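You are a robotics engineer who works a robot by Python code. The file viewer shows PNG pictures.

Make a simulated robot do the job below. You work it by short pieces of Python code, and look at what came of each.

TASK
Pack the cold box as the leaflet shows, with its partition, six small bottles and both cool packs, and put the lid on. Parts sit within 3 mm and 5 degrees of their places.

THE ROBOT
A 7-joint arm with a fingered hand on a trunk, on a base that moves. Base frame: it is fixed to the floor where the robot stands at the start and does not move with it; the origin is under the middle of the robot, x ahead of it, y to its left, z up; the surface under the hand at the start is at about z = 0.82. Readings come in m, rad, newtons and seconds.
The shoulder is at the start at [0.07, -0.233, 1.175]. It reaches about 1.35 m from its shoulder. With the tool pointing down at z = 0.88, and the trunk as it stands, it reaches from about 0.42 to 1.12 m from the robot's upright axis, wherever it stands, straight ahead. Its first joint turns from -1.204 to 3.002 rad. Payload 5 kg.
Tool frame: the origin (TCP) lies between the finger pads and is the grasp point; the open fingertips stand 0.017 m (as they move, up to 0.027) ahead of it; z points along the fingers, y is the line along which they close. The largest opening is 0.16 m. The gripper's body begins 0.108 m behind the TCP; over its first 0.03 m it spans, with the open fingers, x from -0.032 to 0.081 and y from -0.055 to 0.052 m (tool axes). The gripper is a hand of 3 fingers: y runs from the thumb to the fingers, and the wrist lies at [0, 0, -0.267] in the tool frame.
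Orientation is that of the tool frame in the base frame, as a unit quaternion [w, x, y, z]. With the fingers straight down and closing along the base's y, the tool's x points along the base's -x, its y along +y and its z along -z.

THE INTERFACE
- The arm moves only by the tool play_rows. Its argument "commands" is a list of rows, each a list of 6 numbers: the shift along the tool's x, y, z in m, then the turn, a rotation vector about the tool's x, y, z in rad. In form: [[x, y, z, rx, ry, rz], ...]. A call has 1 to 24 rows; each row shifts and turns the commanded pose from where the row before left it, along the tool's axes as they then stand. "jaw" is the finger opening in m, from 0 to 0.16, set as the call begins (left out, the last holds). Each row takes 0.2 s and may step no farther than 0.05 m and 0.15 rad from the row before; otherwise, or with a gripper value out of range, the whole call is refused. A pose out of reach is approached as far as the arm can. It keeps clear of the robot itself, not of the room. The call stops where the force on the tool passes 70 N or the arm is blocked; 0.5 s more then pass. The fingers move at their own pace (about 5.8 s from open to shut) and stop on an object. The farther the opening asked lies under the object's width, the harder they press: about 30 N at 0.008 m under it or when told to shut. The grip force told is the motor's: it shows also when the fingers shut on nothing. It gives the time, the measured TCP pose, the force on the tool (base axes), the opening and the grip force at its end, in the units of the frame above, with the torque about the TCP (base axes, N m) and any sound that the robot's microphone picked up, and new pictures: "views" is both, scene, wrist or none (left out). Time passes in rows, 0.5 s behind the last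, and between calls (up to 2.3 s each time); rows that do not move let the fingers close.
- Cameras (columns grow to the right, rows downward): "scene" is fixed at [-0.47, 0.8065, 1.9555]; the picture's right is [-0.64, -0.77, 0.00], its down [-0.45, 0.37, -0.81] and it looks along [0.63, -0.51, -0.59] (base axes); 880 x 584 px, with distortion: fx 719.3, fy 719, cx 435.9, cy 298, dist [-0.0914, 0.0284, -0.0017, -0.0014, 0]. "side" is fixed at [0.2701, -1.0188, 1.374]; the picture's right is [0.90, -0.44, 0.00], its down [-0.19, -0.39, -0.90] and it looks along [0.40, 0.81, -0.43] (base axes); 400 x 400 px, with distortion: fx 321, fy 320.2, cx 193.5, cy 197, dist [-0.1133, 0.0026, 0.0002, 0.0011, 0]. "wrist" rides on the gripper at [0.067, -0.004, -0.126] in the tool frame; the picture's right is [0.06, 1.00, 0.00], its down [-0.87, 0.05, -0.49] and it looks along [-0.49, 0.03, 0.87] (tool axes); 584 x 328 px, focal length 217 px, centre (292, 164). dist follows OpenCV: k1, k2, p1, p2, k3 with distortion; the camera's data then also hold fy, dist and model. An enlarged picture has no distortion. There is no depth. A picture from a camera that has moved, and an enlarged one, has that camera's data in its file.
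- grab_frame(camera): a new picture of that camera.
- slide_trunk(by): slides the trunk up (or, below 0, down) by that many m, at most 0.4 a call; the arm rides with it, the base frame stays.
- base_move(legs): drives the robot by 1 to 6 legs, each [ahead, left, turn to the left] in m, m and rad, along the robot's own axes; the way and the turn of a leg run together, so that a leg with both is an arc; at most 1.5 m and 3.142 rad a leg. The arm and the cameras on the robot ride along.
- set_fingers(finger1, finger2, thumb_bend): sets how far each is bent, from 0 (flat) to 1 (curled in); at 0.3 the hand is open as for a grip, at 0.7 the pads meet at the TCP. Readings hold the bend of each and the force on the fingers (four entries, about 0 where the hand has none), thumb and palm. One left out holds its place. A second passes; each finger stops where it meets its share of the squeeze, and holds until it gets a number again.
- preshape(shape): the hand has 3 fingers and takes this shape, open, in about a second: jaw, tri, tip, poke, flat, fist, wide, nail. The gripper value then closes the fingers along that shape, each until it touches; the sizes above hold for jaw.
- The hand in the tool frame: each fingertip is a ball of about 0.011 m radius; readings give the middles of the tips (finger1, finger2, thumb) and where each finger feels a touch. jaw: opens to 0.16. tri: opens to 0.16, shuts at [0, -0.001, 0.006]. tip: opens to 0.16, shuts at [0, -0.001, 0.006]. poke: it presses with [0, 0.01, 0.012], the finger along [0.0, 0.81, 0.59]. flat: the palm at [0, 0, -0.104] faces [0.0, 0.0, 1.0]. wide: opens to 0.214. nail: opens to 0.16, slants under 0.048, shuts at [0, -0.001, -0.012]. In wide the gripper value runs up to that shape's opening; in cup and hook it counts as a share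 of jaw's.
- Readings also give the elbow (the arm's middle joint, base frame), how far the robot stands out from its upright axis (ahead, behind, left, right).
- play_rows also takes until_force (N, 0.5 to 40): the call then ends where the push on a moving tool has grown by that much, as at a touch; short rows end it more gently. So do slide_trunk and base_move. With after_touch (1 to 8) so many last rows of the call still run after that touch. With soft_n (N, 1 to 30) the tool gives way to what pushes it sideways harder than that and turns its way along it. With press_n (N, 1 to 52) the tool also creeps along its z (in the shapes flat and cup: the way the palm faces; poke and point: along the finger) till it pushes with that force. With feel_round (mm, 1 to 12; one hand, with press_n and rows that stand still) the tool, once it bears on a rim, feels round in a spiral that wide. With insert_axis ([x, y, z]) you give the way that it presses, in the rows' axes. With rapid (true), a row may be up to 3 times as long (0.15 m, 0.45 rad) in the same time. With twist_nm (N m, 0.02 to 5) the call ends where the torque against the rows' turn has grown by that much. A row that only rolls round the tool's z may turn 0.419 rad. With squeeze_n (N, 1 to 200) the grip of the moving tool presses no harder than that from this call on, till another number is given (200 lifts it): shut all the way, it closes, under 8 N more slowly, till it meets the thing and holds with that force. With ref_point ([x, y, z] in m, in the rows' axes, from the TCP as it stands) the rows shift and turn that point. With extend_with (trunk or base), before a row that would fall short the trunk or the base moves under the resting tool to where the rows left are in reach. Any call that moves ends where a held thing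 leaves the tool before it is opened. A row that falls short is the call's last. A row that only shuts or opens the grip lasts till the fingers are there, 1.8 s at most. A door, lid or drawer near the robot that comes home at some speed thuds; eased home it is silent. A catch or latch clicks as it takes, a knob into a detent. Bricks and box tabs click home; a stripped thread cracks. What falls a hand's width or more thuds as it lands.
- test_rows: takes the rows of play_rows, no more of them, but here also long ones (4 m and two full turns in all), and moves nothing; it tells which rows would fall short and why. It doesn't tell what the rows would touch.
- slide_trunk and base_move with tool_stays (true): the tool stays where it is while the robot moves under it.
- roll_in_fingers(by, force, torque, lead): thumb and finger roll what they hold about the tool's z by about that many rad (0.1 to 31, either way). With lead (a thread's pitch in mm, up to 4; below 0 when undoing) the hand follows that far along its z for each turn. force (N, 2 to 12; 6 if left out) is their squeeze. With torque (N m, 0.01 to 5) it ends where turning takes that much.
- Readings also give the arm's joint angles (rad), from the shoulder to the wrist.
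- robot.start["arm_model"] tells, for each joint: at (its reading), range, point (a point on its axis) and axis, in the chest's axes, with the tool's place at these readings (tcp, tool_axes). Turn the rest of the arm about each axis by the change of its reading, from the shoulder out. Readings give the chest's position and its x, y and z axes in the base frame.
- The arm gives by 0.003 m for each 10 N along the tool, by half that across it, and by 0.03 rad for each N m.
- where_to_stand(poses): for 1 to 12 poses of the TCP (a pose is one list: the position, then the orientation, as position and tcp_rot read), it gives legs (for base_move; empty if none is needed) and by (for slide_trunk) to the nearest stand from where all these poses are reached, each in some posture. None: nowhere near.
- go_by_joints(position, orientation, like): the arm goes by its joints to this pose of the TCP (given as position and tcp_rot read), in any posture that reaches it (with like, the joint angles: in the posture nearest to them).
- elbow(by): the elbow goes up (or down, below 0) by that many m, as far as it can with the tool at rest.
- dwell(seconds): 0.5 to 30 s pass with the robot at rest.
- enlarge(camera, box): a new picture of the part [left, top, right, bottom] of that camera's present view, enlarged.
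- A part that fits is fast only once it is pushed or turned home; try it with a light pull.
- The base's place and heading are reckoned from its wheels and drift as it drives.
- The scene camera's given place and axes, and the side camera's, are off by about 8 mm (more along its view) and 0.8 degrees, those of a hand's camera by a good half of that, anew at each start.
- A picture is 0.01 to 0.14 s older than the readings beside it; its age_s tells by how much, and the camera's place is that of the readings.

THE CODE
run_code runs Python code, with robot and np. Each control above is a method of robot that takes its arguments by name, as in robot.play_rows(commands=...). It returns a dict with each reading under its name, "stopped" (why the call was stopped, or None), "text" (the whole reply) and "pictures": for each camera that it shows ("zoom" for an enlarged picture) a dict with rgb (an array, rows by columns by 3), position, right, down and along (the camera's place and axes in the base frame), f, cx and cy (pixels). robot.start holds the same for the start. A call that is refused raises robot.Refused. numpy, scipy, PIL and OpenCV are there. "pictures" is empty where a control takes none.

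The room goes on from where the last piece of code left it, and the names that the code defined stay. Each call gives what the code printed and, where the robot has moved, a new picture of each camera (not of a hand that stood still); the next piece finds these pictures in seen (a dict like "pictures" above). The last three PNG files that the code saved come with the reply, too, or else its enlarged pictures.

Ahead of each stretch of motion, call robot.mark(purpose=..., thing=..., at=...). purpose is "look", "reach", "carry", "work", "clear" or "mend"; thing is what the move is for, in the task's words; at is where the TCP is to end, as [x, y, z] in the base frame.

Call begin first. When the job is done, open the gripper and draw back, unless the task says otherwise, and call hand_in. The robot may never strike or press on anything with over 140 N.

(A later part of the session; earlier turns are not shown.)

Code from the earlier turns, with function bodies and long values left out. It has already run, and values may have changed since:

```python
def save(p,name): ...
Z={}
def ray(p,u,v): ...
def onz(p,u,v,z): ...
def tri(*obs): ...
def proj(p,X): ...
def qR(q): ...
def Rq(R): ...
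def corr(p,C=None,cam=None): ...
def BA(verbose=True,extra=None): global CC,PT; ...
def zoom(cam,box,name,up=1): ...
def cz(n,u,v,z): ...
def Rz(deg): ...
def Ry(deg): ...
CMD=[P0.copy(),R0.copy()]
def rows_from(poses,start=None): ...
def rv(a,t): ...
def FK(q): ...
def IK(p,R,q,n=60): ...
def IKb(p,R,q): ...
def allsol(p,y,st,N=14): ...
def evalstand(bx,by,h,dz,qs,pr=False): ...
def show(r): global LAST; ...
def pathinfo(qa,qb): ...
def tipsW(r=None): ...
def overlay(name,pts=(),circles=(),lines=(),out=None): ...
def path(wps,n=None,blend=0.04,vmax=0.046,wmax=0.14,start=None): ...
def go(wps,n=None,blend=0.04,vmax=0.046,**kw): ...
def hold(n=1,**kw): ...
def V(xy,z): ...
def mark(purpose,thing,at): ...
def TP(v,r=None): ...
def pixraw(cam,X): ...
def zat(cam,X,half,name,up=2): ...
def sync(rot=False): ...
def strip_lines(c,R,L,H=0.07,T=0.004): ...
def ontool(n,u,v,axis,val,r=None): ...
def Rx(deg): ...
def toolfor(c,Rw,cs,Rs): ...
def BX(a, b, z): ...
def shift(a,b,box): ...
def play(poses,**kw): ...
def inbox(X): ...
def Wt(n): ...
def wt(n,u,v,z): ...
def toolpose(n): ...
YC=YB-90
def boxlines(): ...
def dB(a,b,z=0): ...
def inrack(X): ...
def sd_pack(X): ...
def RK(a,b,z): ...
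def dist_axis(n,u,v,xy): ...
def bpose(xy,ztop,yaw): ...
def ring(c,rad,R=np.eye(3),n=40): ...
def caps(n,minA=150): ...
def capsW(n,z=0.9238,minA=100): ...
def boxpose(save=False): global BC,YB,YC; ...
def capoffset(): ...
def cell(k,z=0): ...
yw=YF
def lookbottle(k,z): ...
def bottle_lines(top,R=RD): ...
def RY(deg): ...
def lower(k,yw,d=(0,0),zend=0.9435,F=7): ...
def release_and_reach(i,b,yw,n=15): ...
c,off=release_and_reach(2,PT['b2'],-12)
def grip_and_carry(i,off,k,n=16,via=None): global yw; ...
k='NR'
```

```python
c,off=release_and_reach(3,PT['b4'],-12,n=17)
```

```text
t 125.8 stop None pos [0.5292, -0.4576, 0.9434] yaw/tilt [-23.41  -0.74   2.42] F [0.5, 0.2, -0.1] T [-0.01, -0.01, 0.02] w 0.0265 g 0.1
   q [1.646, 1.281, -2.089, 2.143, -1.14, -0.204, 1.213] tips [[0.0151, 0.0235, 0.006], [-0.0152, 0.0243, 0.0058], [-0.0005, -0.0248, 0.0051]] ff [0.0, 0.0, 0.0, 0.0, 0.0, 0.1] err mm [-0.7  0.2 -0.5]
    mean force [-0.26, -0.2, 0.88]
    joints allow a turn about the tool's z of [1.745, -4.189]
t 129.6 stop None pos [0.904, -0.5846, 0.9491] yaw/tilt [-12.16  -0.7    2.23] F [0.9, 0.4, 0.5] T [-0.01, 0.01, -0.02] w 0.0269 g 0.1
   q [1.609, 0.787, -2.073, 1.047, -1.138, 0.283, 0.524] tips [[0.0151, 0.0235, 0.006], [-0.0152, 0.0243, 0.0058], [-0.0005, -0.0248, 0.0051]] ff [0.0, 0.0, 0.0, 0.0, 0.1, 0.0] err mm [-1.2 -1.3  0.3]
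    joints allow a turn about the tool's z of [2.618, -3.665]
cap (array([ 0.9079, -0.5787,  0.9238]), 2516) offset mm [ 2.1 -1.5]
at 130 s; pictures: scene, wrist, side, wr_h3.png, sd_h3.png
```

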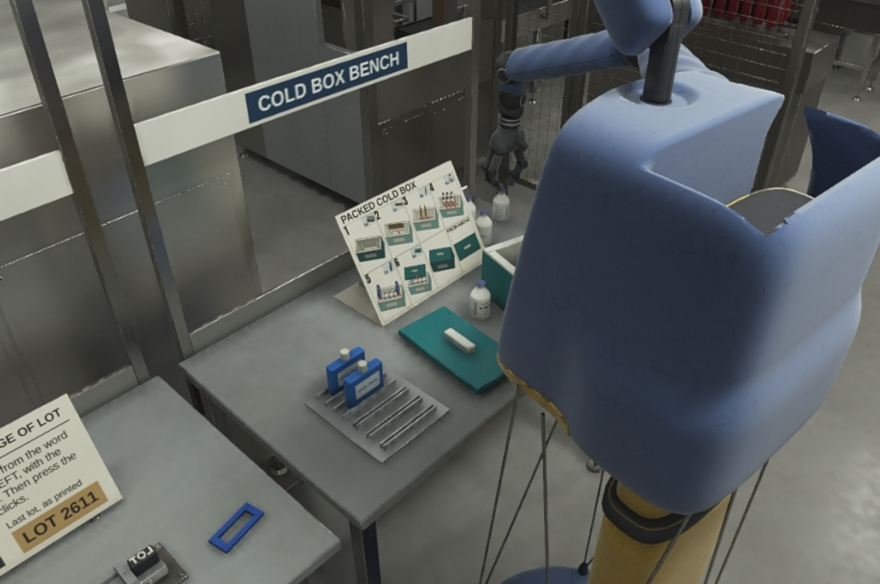

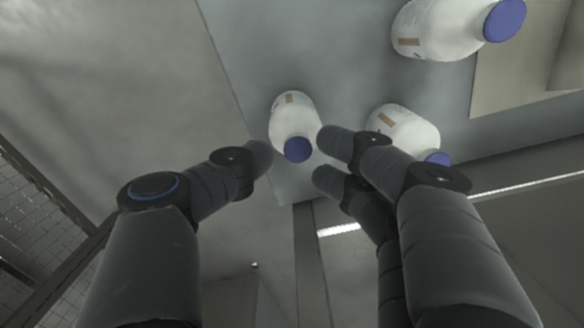

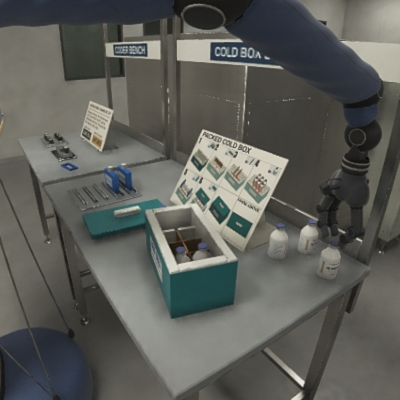

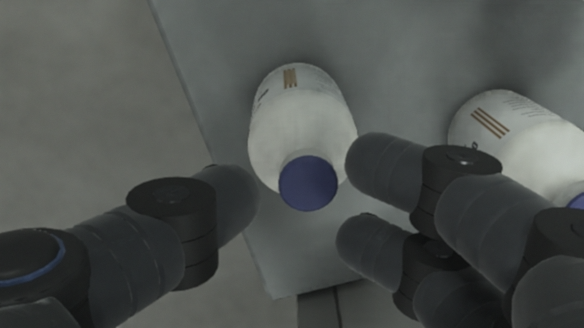

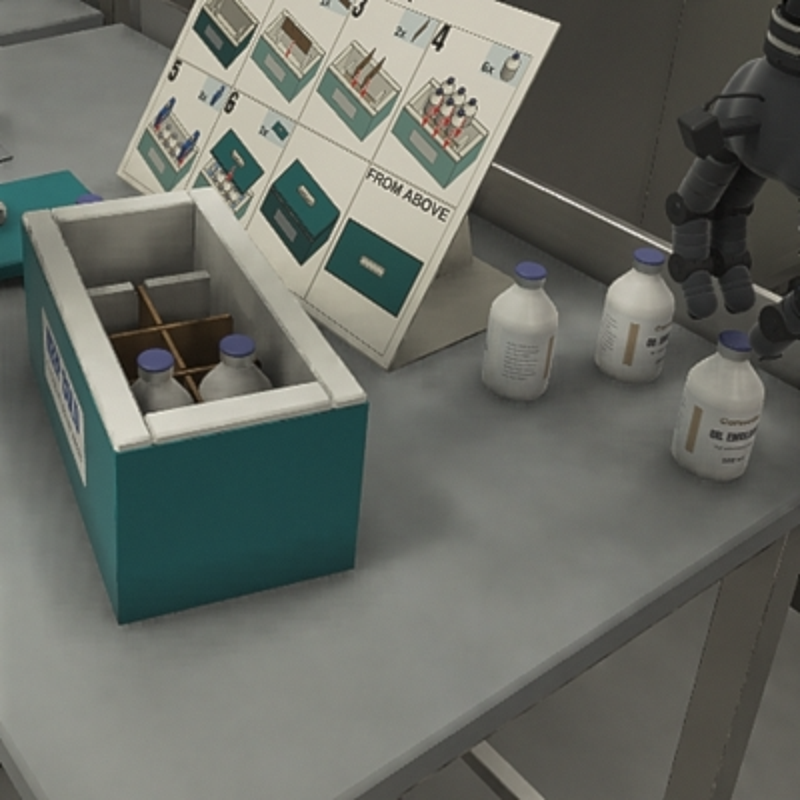

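```python
Rb=Rx(2.9)
k='NM';grip_and_carry(3,off*[1,0.4],k,n=18,via=[(V(CMD[0],1.04),CMD[1]),(V([0.75,-0.51],1.088),Ry(-17)@Rb.T)])
```

```text
t 130.9 stop None pos [0.9067, -0.5842, 0.9249] yaw/tilt [-12.16  -0.7    2.23] F [0.3, 0.5, 0.2] T [0.0, 0.01, 0.02] w 0.0326 g 0.0
   q [1.571, 0.771, -2.07, 1.012, -1.112, 0.283, 0.517] tips [[0.015, 0.0254, 0.0059], [-0.0152, 0.0269, 0.0058], [0.0002, -0.028, 0.0048]] ff [0.0, 0.0, 0.1, 0.0, 0.0, 0.0] err mm [-0.1 -0.4  0.6]
    joints allow a turn about the tool's z of [2.793, -3.665]
t 132.7 stop None pos [0.9066, -0.5842, 0.9247] yaw/tilt [-12.16  -0.7    2.23] F [-0.1, -0.3, -0.3] T [0.01, 0.04, -0.01] w 0.0101 g 12.4
   q [1.571, 0.773, -2.068, 1.014, -1.112, 0.283, 0.517] tips [[0.015, 0.0157, 0.006], [-0.0142, 0.0159, 0.0058], [0.0008, -0.0162, 0.0047]] ff [5.8, 6.9, 0.0, 0.0, 11.4, 0.1] err mm [-0.2 -0.4  0.4]
    mean force [0.13, 0.22, 0.09]
    touch [[0.0095, 0.0113, 0.006], [-0.0091, 0.0111, 0.006], [-0.0006, -0.0064, 0.005]]
    joints allow a turn about the tool's z of [2.793, -3.665]
t 137.5 stop None pos [0.5353, -0.4063, 1.0643] yaw/tilt [-23.3   -0.98   2.49] F [0.2, -0.2, -2.0] T [-0.03, 0.01, 0.03] w 0.0095 g 18.2
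   q [1.901, 1.229, -2.075, 2.283, -1.311, -0.04, 1.426] tips [[0.015, 0.0157, 0.006], [-0.0151, 0.0159, 0.0068], [0.0, -0.015, 0.0053]] ff [8.7, 9.2, 0.1, 0.0, 16.3, 0.1] err mm [-2.  -1.8 -1.4]
    touch [[0.0089, 0.0108, 0.0059], [-0.0095, 0.0107, 0.0056], [-0.0006, -0.006, 0.0052]]
    joints allow a turn about the tool's z of [1.571, -4.363]
[ 0.5363 -0.4049  1.0648] [ 0.5373 -0.4045  1.0657]
at 138 s; pictures: scene, wrist, side, sd_h3.png, wr_h3.png
```

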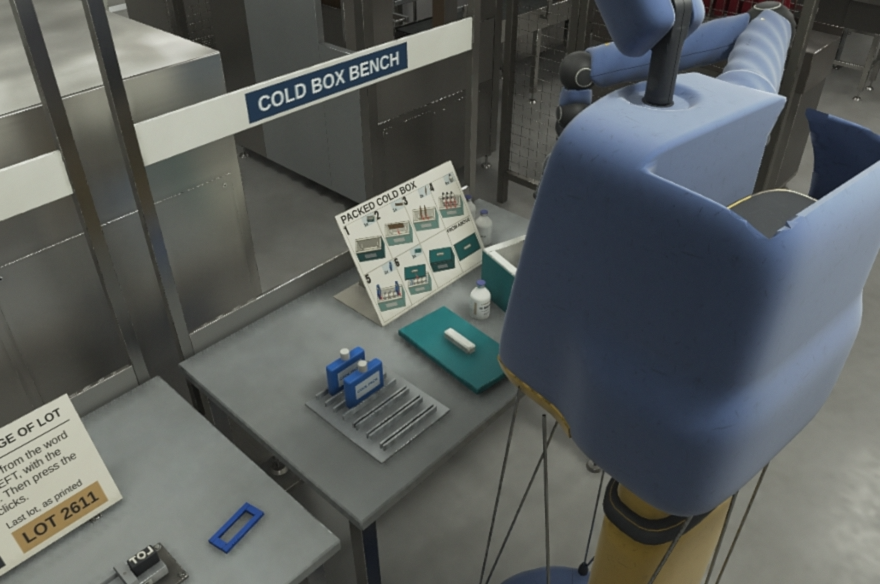

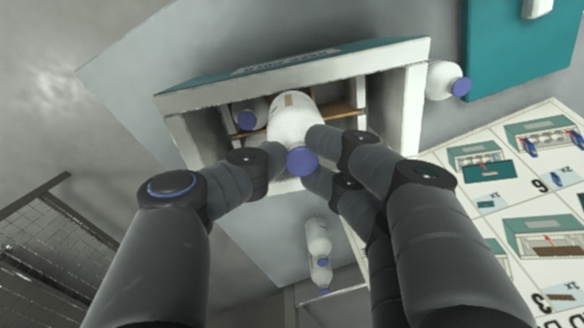

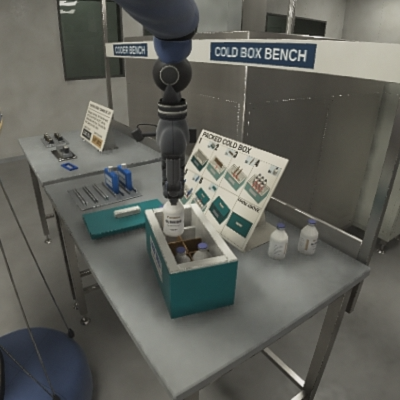

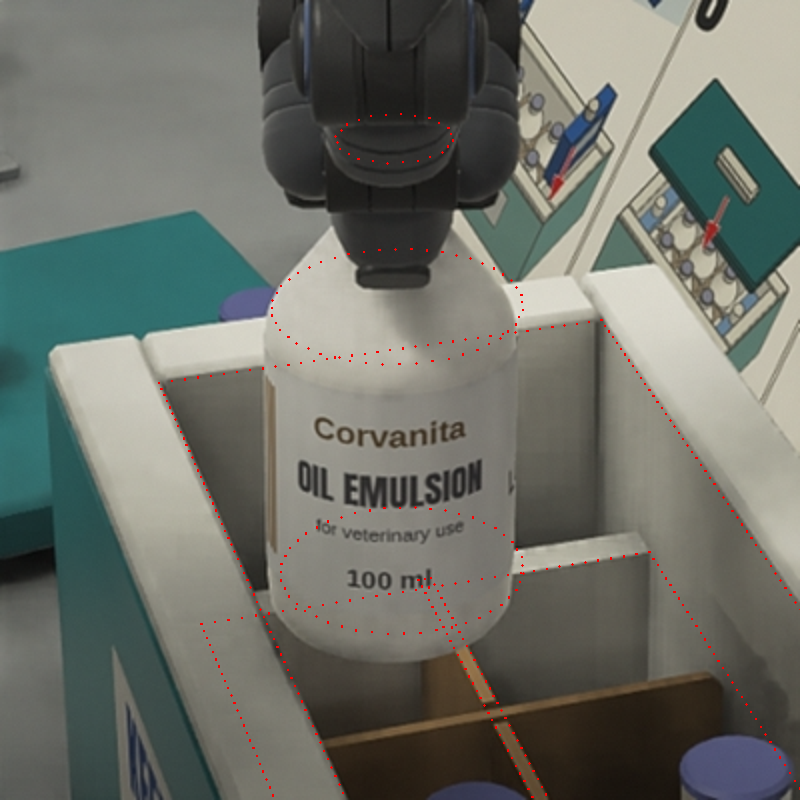

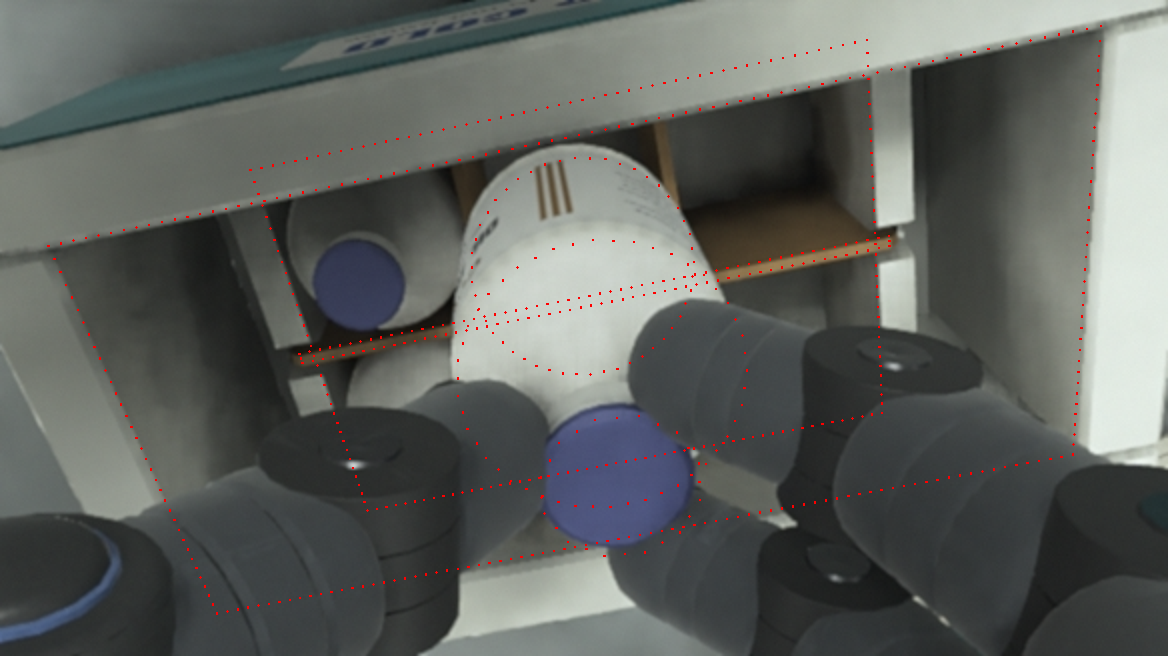

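```python
def lower2(cap,bot):
    """cap, bot: offsets seen (tool x, y in mm)"""
    global Rb
    R_=Rb;cap=np.array(cap,float);bot=np.array(bot,float);t=np.degrees((bot-cap)/100)
    Rb=R_@Rx(-t[1])@RY(t[0])
    d=-(Rz(-YC)@Ry(yw)@np.r_[cap,0])[:2];print('shift',d,'tilt',t)
    r=lower(k,yw,d,zend=0.9447,F=6);Rb=R_
    lookbottle(k,0.945);boxpose();return r
r=lower2((0.7,-0.8),(2.3,-1.5))
```

```text
shift [0.8832 0.5916] tilt [ 0.9167 -0.4011]
t 143.5 stop stopped in row 24: the force on the tool changed by as much as was asked; the commanded pose now lies on the row's line, as far along as the tool got pos [0.5376, -0.4028, 0.9435] yaw/tilt [-23.15  -2.08   2.73] F [-0.1, 0.6, 0.7] T [0.01, 0.0, -0.02] w 0.0094 g 17.9
   q [1.681, 1.185, -2.138, 2.187, -1.101, -0.232, 1.333] tips [[0.015, 0.0157, 0.006], [-0.0151, 0.0143, 0.0065], [0.0, -0.015, 0.0053]] ff [9.5, 10.1, 0.0, 0.1, 16.6, 0.0] err mm [-0.7  1.3 -0. ]
    touch [[0.0092, 0.0112, 0.0059], [-0.009, 0.0111, 0.0056], [0.0005, -0.0063, 0.0051]]
    joints allow a turn about the tool's z of [1.571, -4.363]
    stopped in row 24 the force on the tool changed by as much as was asked; the commanded pose now lies on the row's line, as far along as the tool got
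[ 0.5382 -0.4029  0.9432] [ 0.5383 -0.4041  0.9435]
box [ 0.567  -0.4033] 81.56 n 4 res 1.6
at 143 s; pictures: scene, wrist, side, sd_h3.png, wr_h3.png
```

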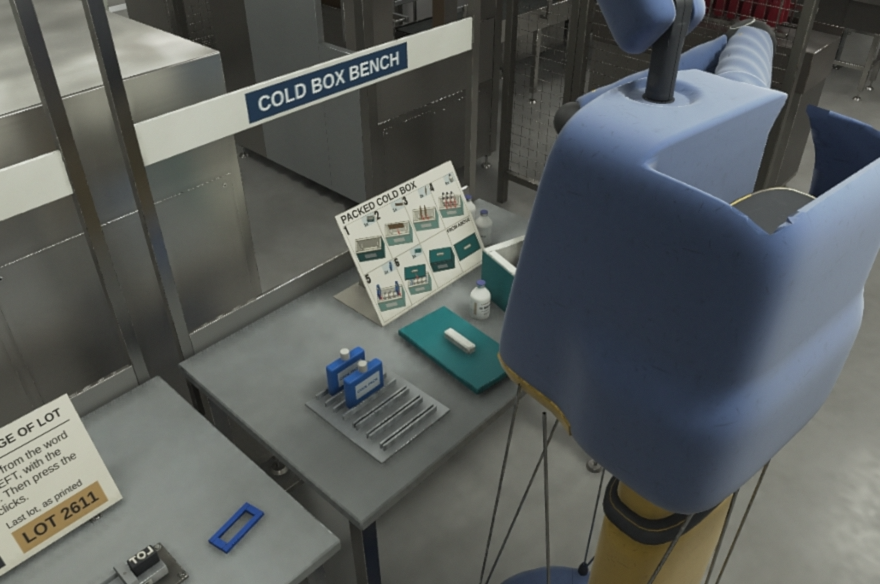

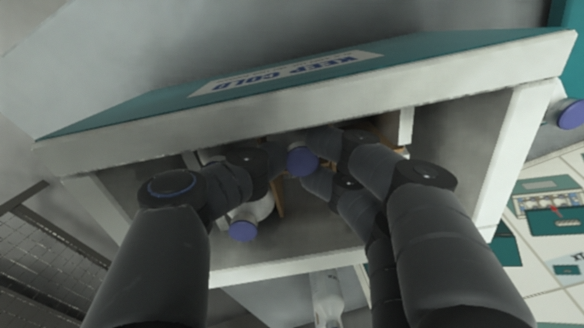

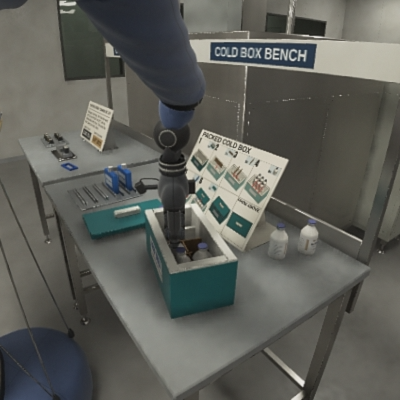

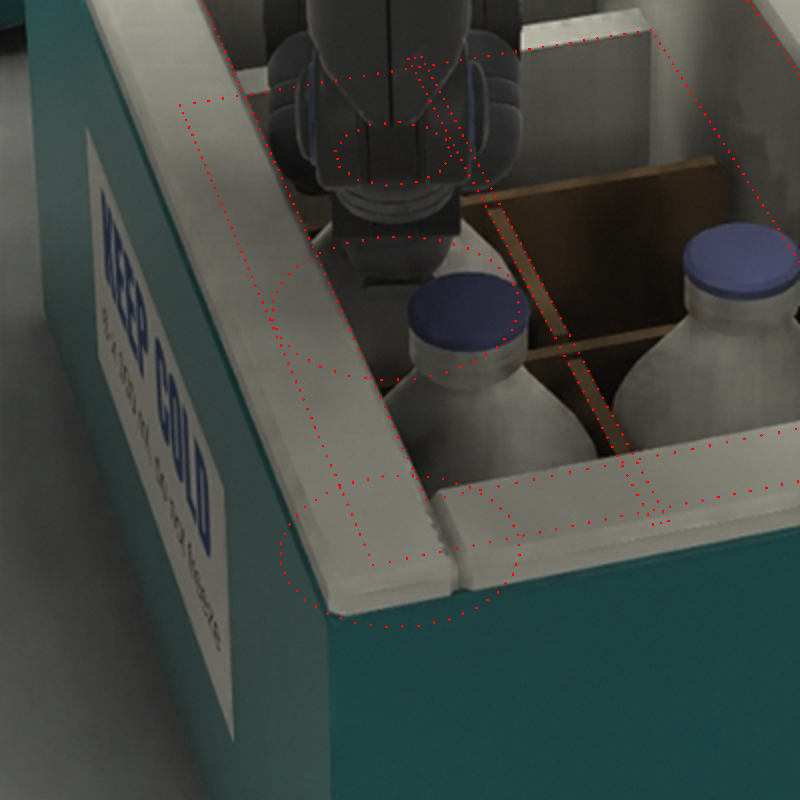

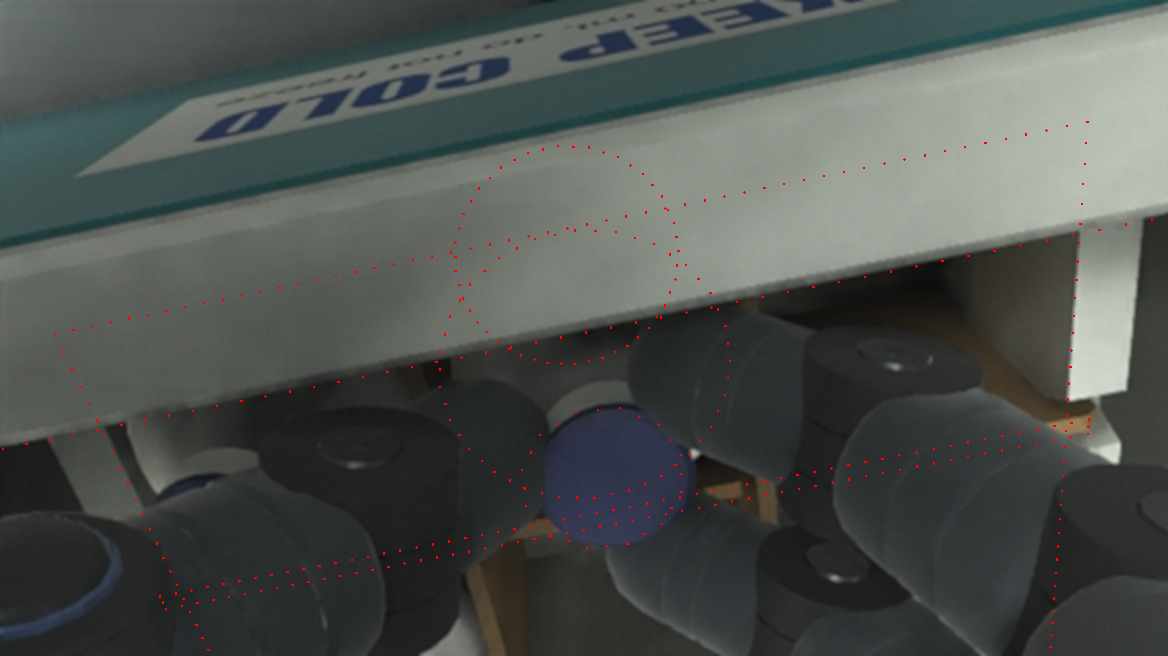

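```python
e1,e2=cz('wr_bot',458,562,.82),cz('wr_bot',930,545,.82);print(e1,e2)
LF=[np.array([0.7609,-0.3909,0.8244]),np.array([0.9065,-0.3715,1.0841]),np.array([0.7061,0.0201,0.823])]
HS=[]
for x in (-.015,.015):
    J=np.array([[x,.027,.006],[x,.046,-.01],[x,.057,-.047],[x,.045,-.105]])
    for i in range(3): HS+=[(J[i]+(J[i+1]-J[i])*s,.015) for s in np.linspace(0,1,4)]
J=np.array([[0,-.028,.005],[0,-.038,-.017],[0,-.06,-.052],[0,-.04,-.105]])
for i in range(3): HS+=[(J[i]+(J[i+1]-J[i])*s,.017) for s in np.linspace(0,1,4)]
HS+=[(np.array([0,y,z]),.038) for y in (-.025,0,.025) for z in (-.125,-.15)]+[(np.array([.072,-.004,-.135]),.025),(np.array([-.035,0,-.15]),.02),(np.array([0,0,-.2]),.04),(np.array([0,0,-.267]),.055)]
HP=np.array([h[0] for h in HS]);HR=np.array([h[1] for h in HS])
def clear(pl):
    u=LF[1]-LF[0];v=LF[2]-LF[0];m1=m2=9;nb=np.cross(e2-e1,[0,0,1]);nb/=np.linalg.norm(nb)
    for p,R in pl:
        X=p+HP@R.T;d=X-LF[0]
        c=LF[0]+np.outer(np.clip(d@u/(u@u),0,1),u)+np.outer(np.clip(d@v/(v@v),0,1),v)
        m1=min(m1,(np.linalg.norm(X-c,axis=1)-HR).min());m2=min(m2,(-(X-e1)@nb-HR).min())
    return round(m1*1000),round(m2*1000)
for nm in ('b5','b3'):
  for y in (0,15,30,45,60,75,90):
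    b=PT[nm]
    print(nm,y,clear(path([(V(CMD[0],1.02),CMD[1]),bpose(b,1.02,y),bpose(b,0.925,y)],n=80,blend=0.045)),clear(path([(V(CMD[0],1.02),CMD[1]),bpose([0.78,-0.48],1.02,y-8),bpose(b,1.01,y),bpose(b,0.925,y)],n=80,blend=0.045)),clear(path([bpose(b,1.085,y),bpose([0.78,-0.48],1.085,y-8),bpose(cell('FM'),1.085,6)],n=80,start=bpose(b,.925,y))))
```

```text
[ 1.0467 -0.5978  0.82  ] [ 1.0138 -0.3263  0.82  ]
b5 0 (21, 39) (32, 39) (35, 39)
b5 15 (20, 35) (32, 35) (38, 35)
b5 30 (22, 30) (32, 30) (35, 30)
b5 45 (25, 26) (35, 26) (36, 26)
b5 60 (30, 21) (42, 21) (43, 21)
b5 75 (37, 12) (51, 12) (52, 12)
b5 90 (42, 8) (56, 8) (56, 8)
b3 0 (3, 132) (3, 132) (3, 132)
b3 15 (-1, 128) (-1, 128) (-1, 128)
b3 30 (3, 123) (3, 123) (3, 123)
b3 45 (8, 119) (8, 119) (9, 119)
b3 60 (15, 114) (15, 114) (15, 114)
b3 75 (24, 105) (24, 105) (24, 105)
b3 90 (31, 101) (31, 101) (31, 101)
at 143 s; pictures: none, as the robot has not moved
```

```python
def release_and_reach(i,b,yw,n=15,via=[]):
    mark('clear',f'small bottle {i-1}',V(CMD[0],1.01))
    hold(1,jaw=0.026)
    mark('reach',f'small bottle {i}',bpose(b,0.925,yw)[0])
    p=CMD[0]+CMD[1]@np.array([0,0.002,0])+[0,0,0.006]
    pl=path([(p,CMD[1]),(V(p,1.02),CMD[1])]+via+[bpose(b,1.015,yw),bpose(b,0.95,yw)],n=n,blend=[0.002,0.045]+[0.1]*len(via)+[0.05])
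    t=robot.test_rows(commands=rows_from(pl))['text'];print(clear(pl))
    assert 'every row' in t,t
    r=play(pl)
    c,off=capoffset();save(Z['wc'],'wr_h3.png')
    zoom('side',[140,190,347,325],'sd_h3',2)
    return c,off
c,off=release_and_reach(4,PT['b5']+[0.0015,0,0],10,n=17,via=[bpose([0.78,-0.48],1.02,0)])
```

```text
t 144.6 stop None pos [0.5371, -0.4027, 0.9431] yaw/tilt [-23.15  -2.08   2.73] F [-0.4, 0.1, 0.0] T [0.0, -0.03, -0.01] w 0.0264 g 0.0
   q [1.679, 1.185, -2.138, 2.187, -1.1, -0.234, 1.333] tips [[0.0157, 0.024, 0.006], [-0.0149, 0.0243, 0.006], [0.0001, -0.025, 0.0052]] ff [0.1, 0.0, 0.0, 0.0, 0.0, 0.0] err mm [-1.2  1.4 -0.4]
    mean force [0.27, 0.05, 0.79]
    joints allow a turn about the tool's z of [1.571, -4.363]
(34, 35)
t 149.1 stop None pos [0.9399, -0.4746, 0.9505] yaw/tilt [9.74 0.6  2.94] F [-0.7, -0.8, 0.0] T [0.0, 0.03, -0.02] w 0.0264 g 0.1
   q [1.628, 0.642, -2.14, 1.04, -1.105, 0.344, 0.288] tips [[0.0146, 0.0226, 0.0059], [-0.0149, 0.0243, 0.006], [0.0001, -0.025, 0.0052]] ff [0.0, 0.0, 0.0, 0.1, 0.0, 0.1] err mm [-0.4 -1.5  1.8]
    joints allow a turn about the tool's z of [2.967, -3.491]
cap (array([ 0.9389, -0.4687,  0.9238]), 2510) offset mm [ 0.1 -0.4]
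at 149 s; pictures: scene, wrist, side, wr_h3.png, sd_h3.png
```

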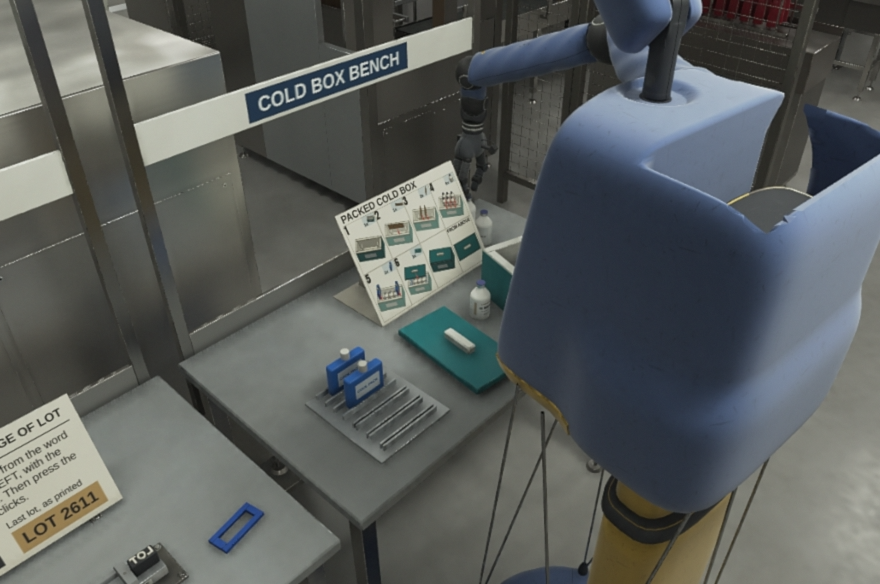

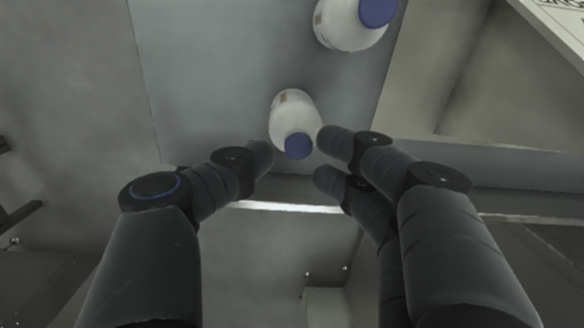

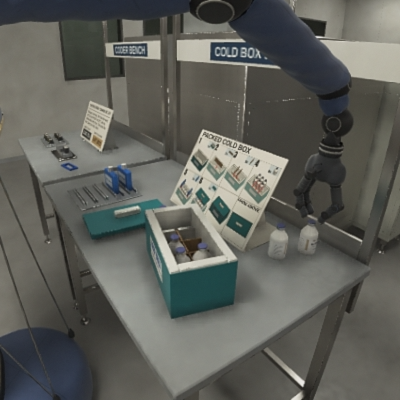

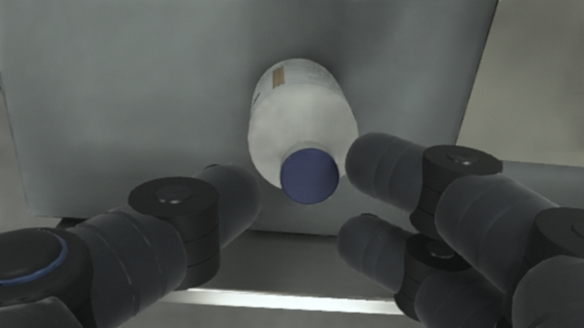

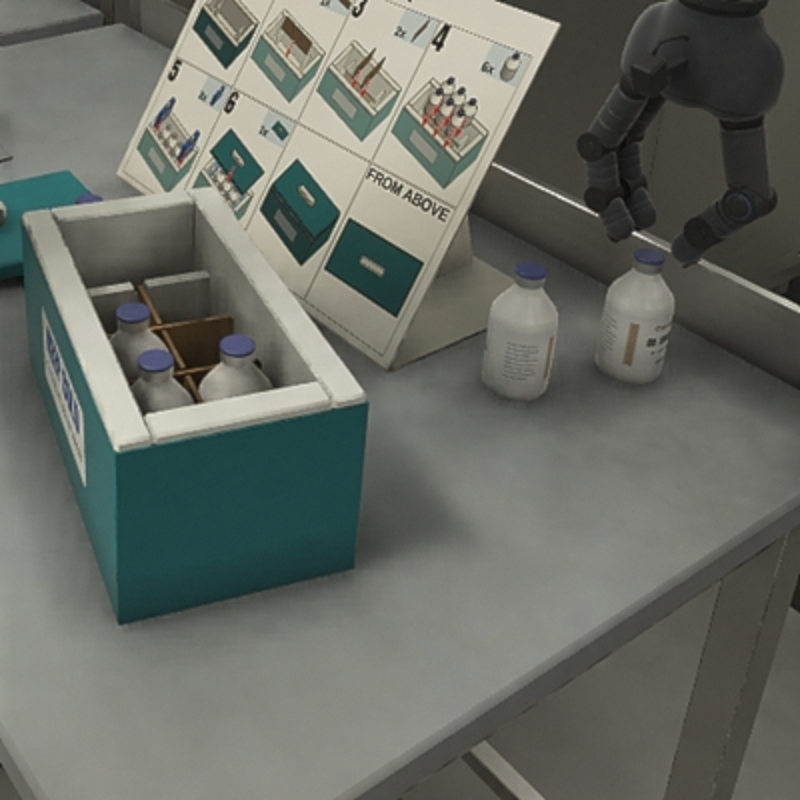

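```python
k='FM';grip_and_carry(4,off*[1,0],k,n=18,via=[(V(CMD[0]+[0,-0.003,0],1.075),CMD[1]),bpose([0.78,-0.475],1.088,8)])
```

```text
t 150.4 stop None pos [0.9379, -0.474, 0.9262] yaw/tilt [9.74 0.71 2.93] F [-0.8, 0.8, 0.1] T [-0.01, 0.0, -0.03] w 0.0326 g 0.2
   q [1.593, 0.632, -2.135, 1.018, -1.082, 0.339, 0.283] tips [[0.0145, 0.0258, 0.0057], [-0.0149, 0.0276, 0.0058], [-0.0004, -0.0276, 0.0053]] ff [0.1, 0.1, 0.1, 0.0, 0.0, 0.0] err mm [-2.5 -0.9  1.9]
    joints allow a turn about the tool's z of [2.967, -3.491]
t 152.5 stop None pos [0.9389, -0.4739, 0.9271] yaw/tilt [9.74 0.6  2.94] F [-0.4, 0.2, -0.4] T [-0.02, 0.0, 0.02] w 0.0116 g 14.6
   q [1.593, 0.634, -2.135, 1.019, -1.082, 0.337, 0.283] tips [[0.0149, 0.0135, 0.0042], [-0.0154, 0.0188, 0.0061], [0.0002, -0.0148, 0.004]] ff [4.9, 8.3, 0.1, 0.0, 11.3, 0.0] err mm [-1.5 -0.8  2.8]
    mean force [0.0, 0.03, 0.14]
    touch [[0.008, 0.0093, 0.005], [-0.009, 0.0133, 0.0063], [-0.0009, -0.0063, 0.0054]]
    joints allow a turn about the tool's z of [2.967, -3.491]
t 156.5 stop None pos [0.5937, -0.4131, 1.066] yaw/tilt [6.53 0.16 2.75] F [-0.2, -0.7, -2.0] T [-0.02, 0.01, -0.01] w 0.011 g 18.2
   q [1.911, 1.152, -2.105, 2.142, -1.278, 0.021, 0.838] tips [[0.0149, 0.0138, 0.0046], [-0.0154, 0.0188, 0.0061], [0.0002, -0.0148, 0.004]] ff [6.4, 11.6, 0.0, 0.0, 15.4, 0.1] err mm [-1.3  0.   0.3]
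    touch [[0.0075, 0.009, 0.0054], [-0.0094, 0.0135, 0.0059], [-0.0007, -0.0065, 0.0052]]
    joints allow a turn about the tool's z of [2.094, -3.84]
[ 0.5931 -0.4118  1.0664] [ 0.595  -0.4131  1.0657]
at 157 s; pictures: scene, wrist, side, sd_h3.png, wr_h3.png
```

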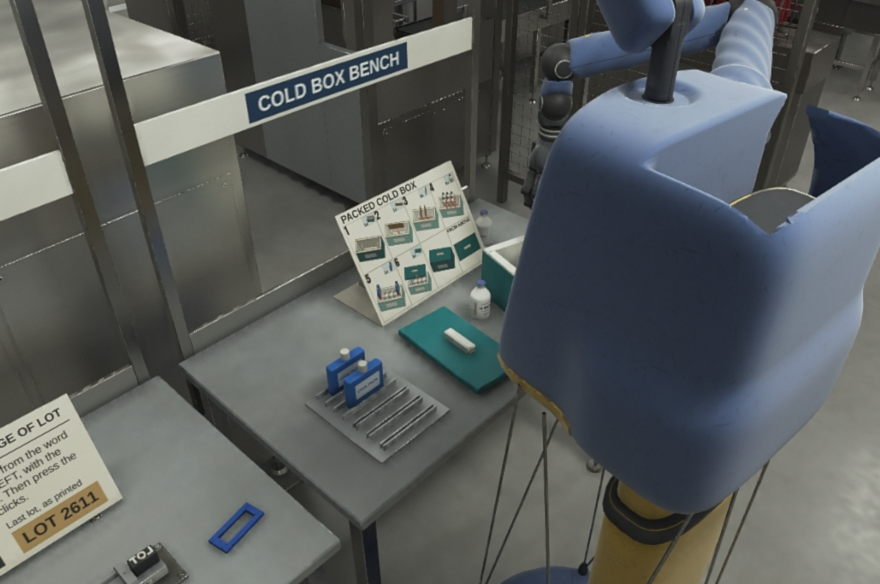

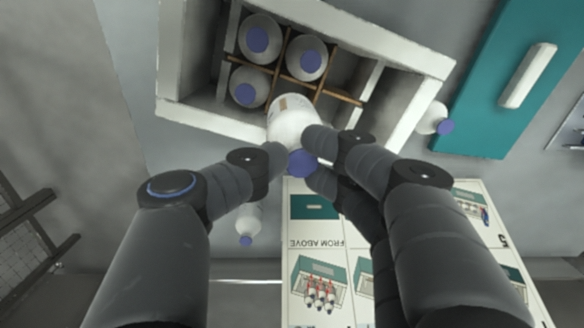

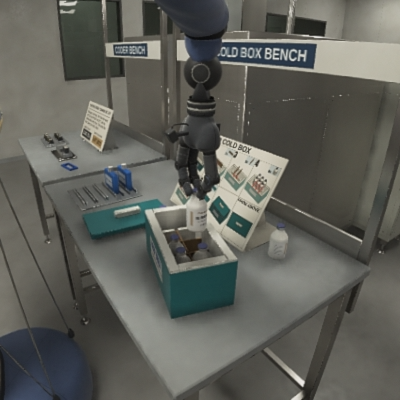

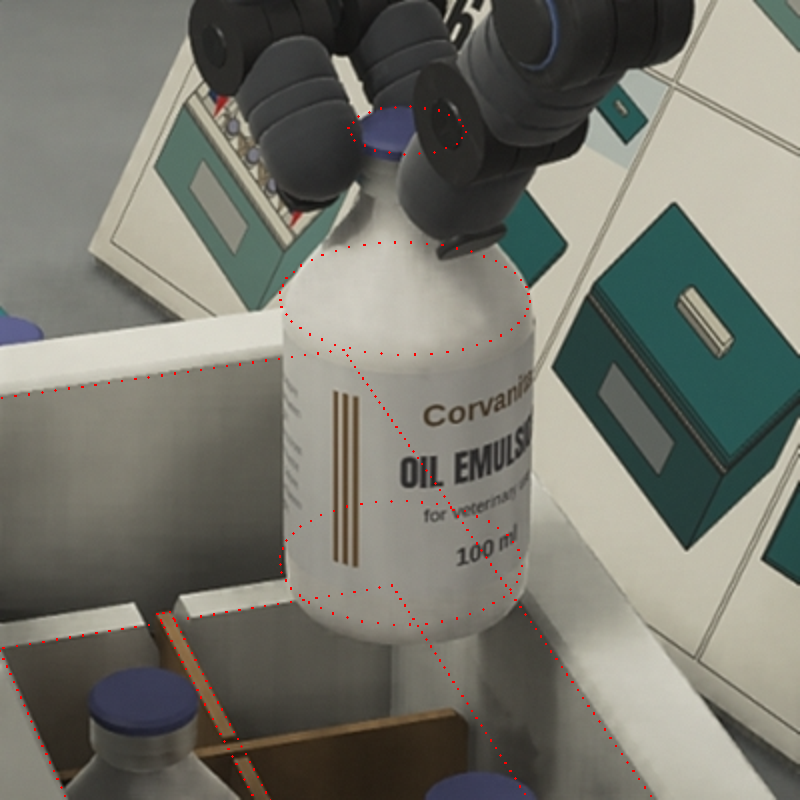

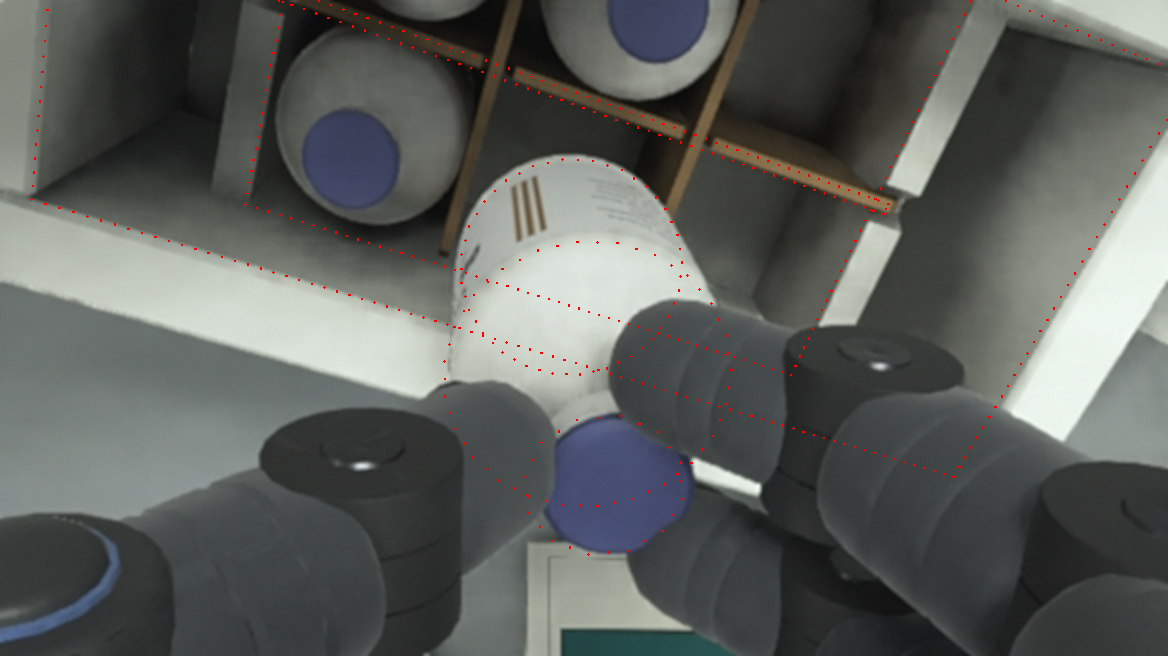

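```python
r=lower2((-0.9,0.2),(-0.9,-0.1))
```

```text
shift [-0.8176 -0.4261] tilt [ 0.     -0.1719]
t 162.6 stop stopped in row 24: the force on the tool changed by as much as was asked; the commanded pose now lies on the row's line, as far along as the tool got pos [0.5916, -0.4144, 0.9458] yaw/tilt [6.65 0.16 2.75] F [0.3, -0.4, 0.7] T [0.02, -0.02, 0.01] w 0.0106 g 18.2
   q [1.721, 1.11, -2.159, 2.053, -1.101, -0.117, 0.771] tips [[0.0153, 0.0131, 0.006], [-0.0151, 0.018, 0.0058], [-0.0004, -0.0151, 0.0053]] ff [5.9, 13.5, 0.0, 0.0, 16.3, 0.0] err mm [-2.5 -1.  -0. ]
    touch [[0.0089, 0.0091, 0.0056], [-0.0104, 0.0131, 0.005], [-0.0015, -0.0056, 0.0053]]
    joints allow a turn about the tool's z of [2.269, -3.665]
    stopped in row 24 the force on the tool changed by as much as was asked; the commanded pose now lies on the row's line, as far along as the tool got
[ 0.5931 -0.4136  0.946 ] [ 0.5941 -0.4134  0.9458]
box [ 0.5667 -0.4042] 81.57 n 4 res 1.0
at 163 s; pictures: scene, wrist, side, sd_h3.png, wr_h3.png
```

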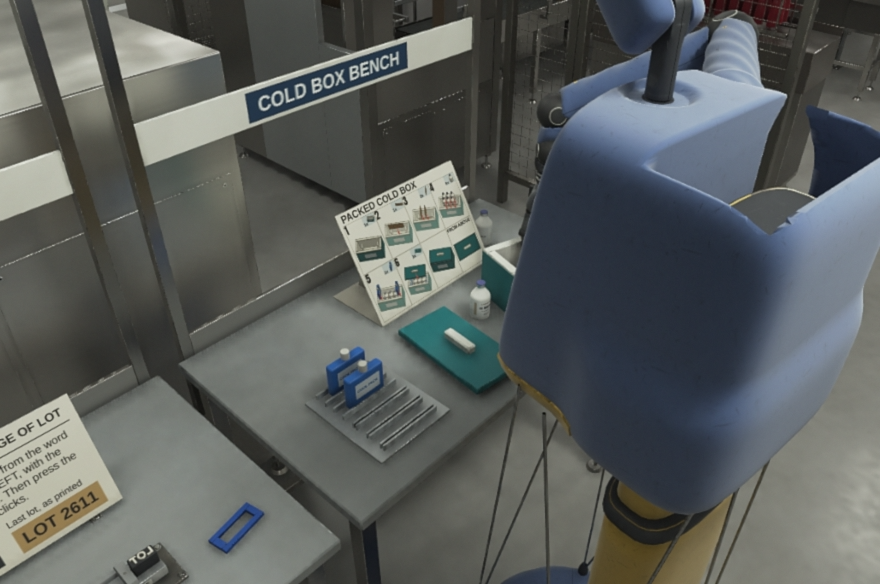

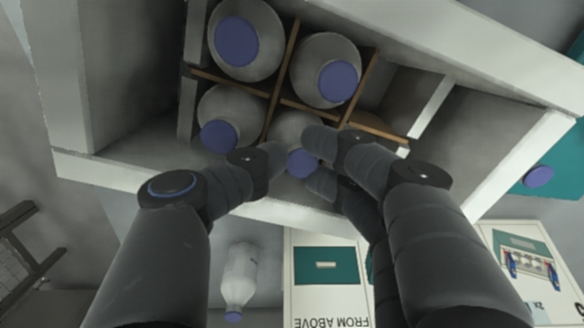

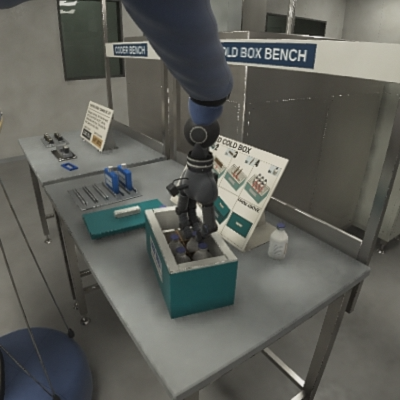

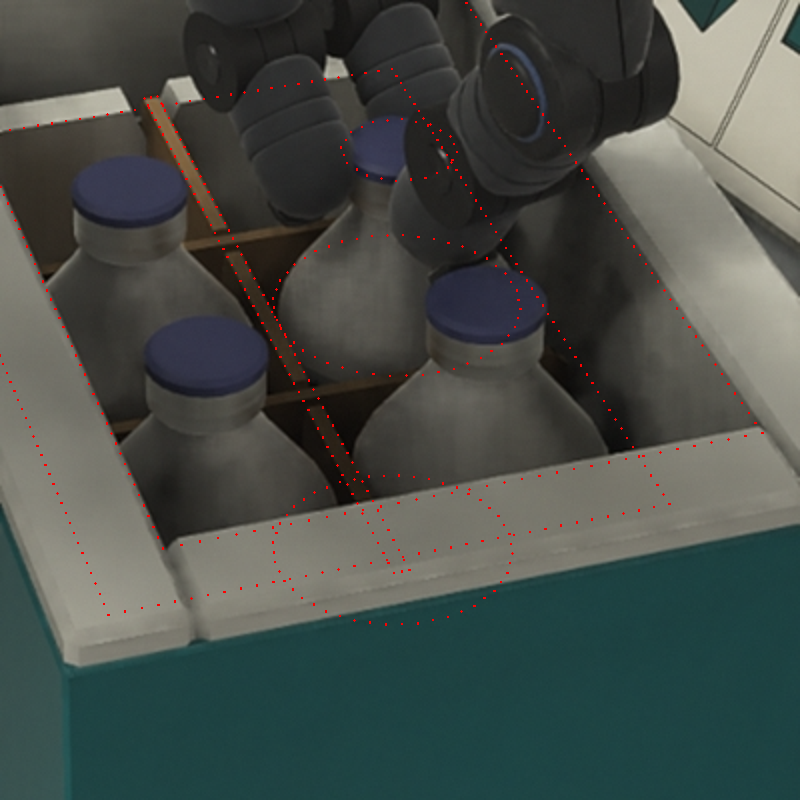

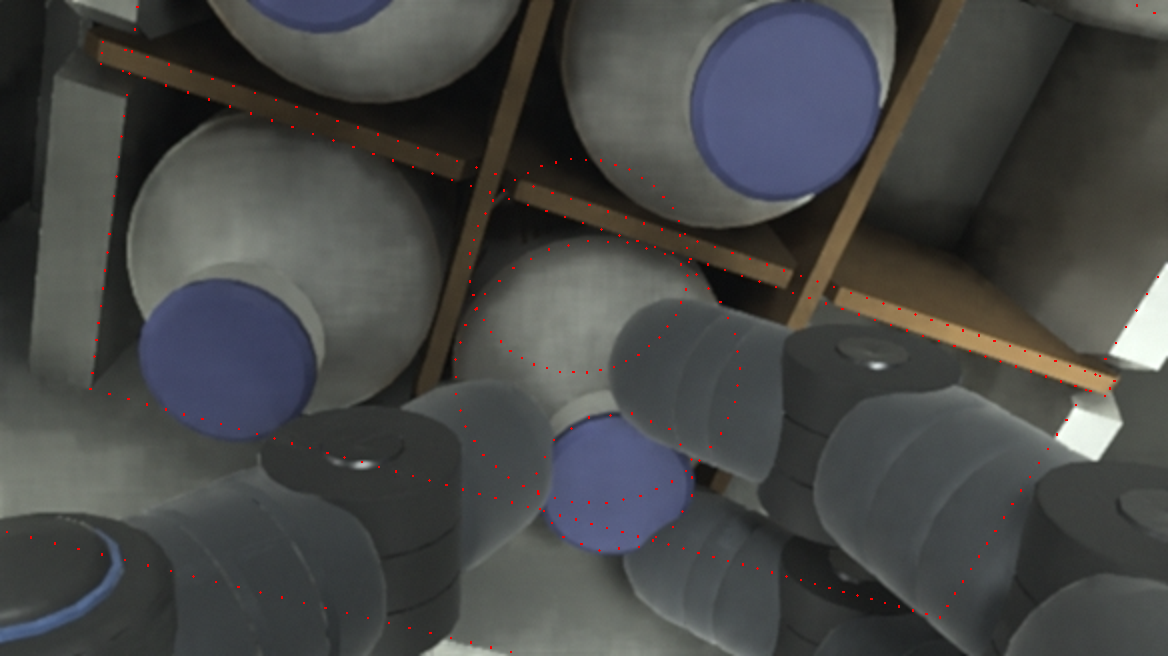

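```python
CMD[0]=CMD[0]+[-0.001,0,0];BC=np.array([0.5669,-0.4036])
c,off=release_and_reach(5,PT['b3']+[0.001,-0.0005,0],72,n=16,via=[bpose([0.76,-0.455],1.02,58)])
```

```text
t 163.8 stop None pos [0.5918, -0.4144, 0.9456] yaw/tilt [6.65 0.16 2.75] F [0.1, 1.0, -0.6] T [0.0, -0.01, -0.01] w 0.0264 g 0.0
   q [1.719, 1.112, -2.159, 2.053, -1.1, -0.119, 0.771] tips [[0.0158, 0.023, 0.0062], [-0.015, 0.0239, 0.0051], [0.0009, -0.0255, 0.005]] ff [0.0, 0.2, 0.1, 0.0, 0.1, 0.0] err mm [-1.3 -1.  -0.2]
    mean force [0.05, -0.23, 0.3]
    joints allow a turn about the tool's z of [2.269, -3.665]
(27, 106)
t 167.5 stop None pos [0.8481, -0.4479, 0.949] yaw/tilt [72.07  2.65  0.91] F [0.2, 0.7, 0.3] T [0.0, 0.01, -0.01] w 0.026 g 0.1
   q [1.698, 0.756, -2.162, 1.374, -1.119, 0.22, -0.628] tips [[0.0158, 0.023, 0.0062], [-0.0147, 0.0233, 0.0055], [0.0009, -0.0255, 0.005]] ff [0.1, 0.1, 0.0, 0.0, 0.1, 0.0] err mm [ 0.4 -0.7  0.3]
    joints allow a turn about the tool's z of [3.665, -2.443]
cap (array([ 0.8436, -0.4465,  0.9238]), 2607) offset mm [-0.1 -0.5]
at 167 s; pictures: scene, wrist, side, wr_h3.png, sd_h3.png
```

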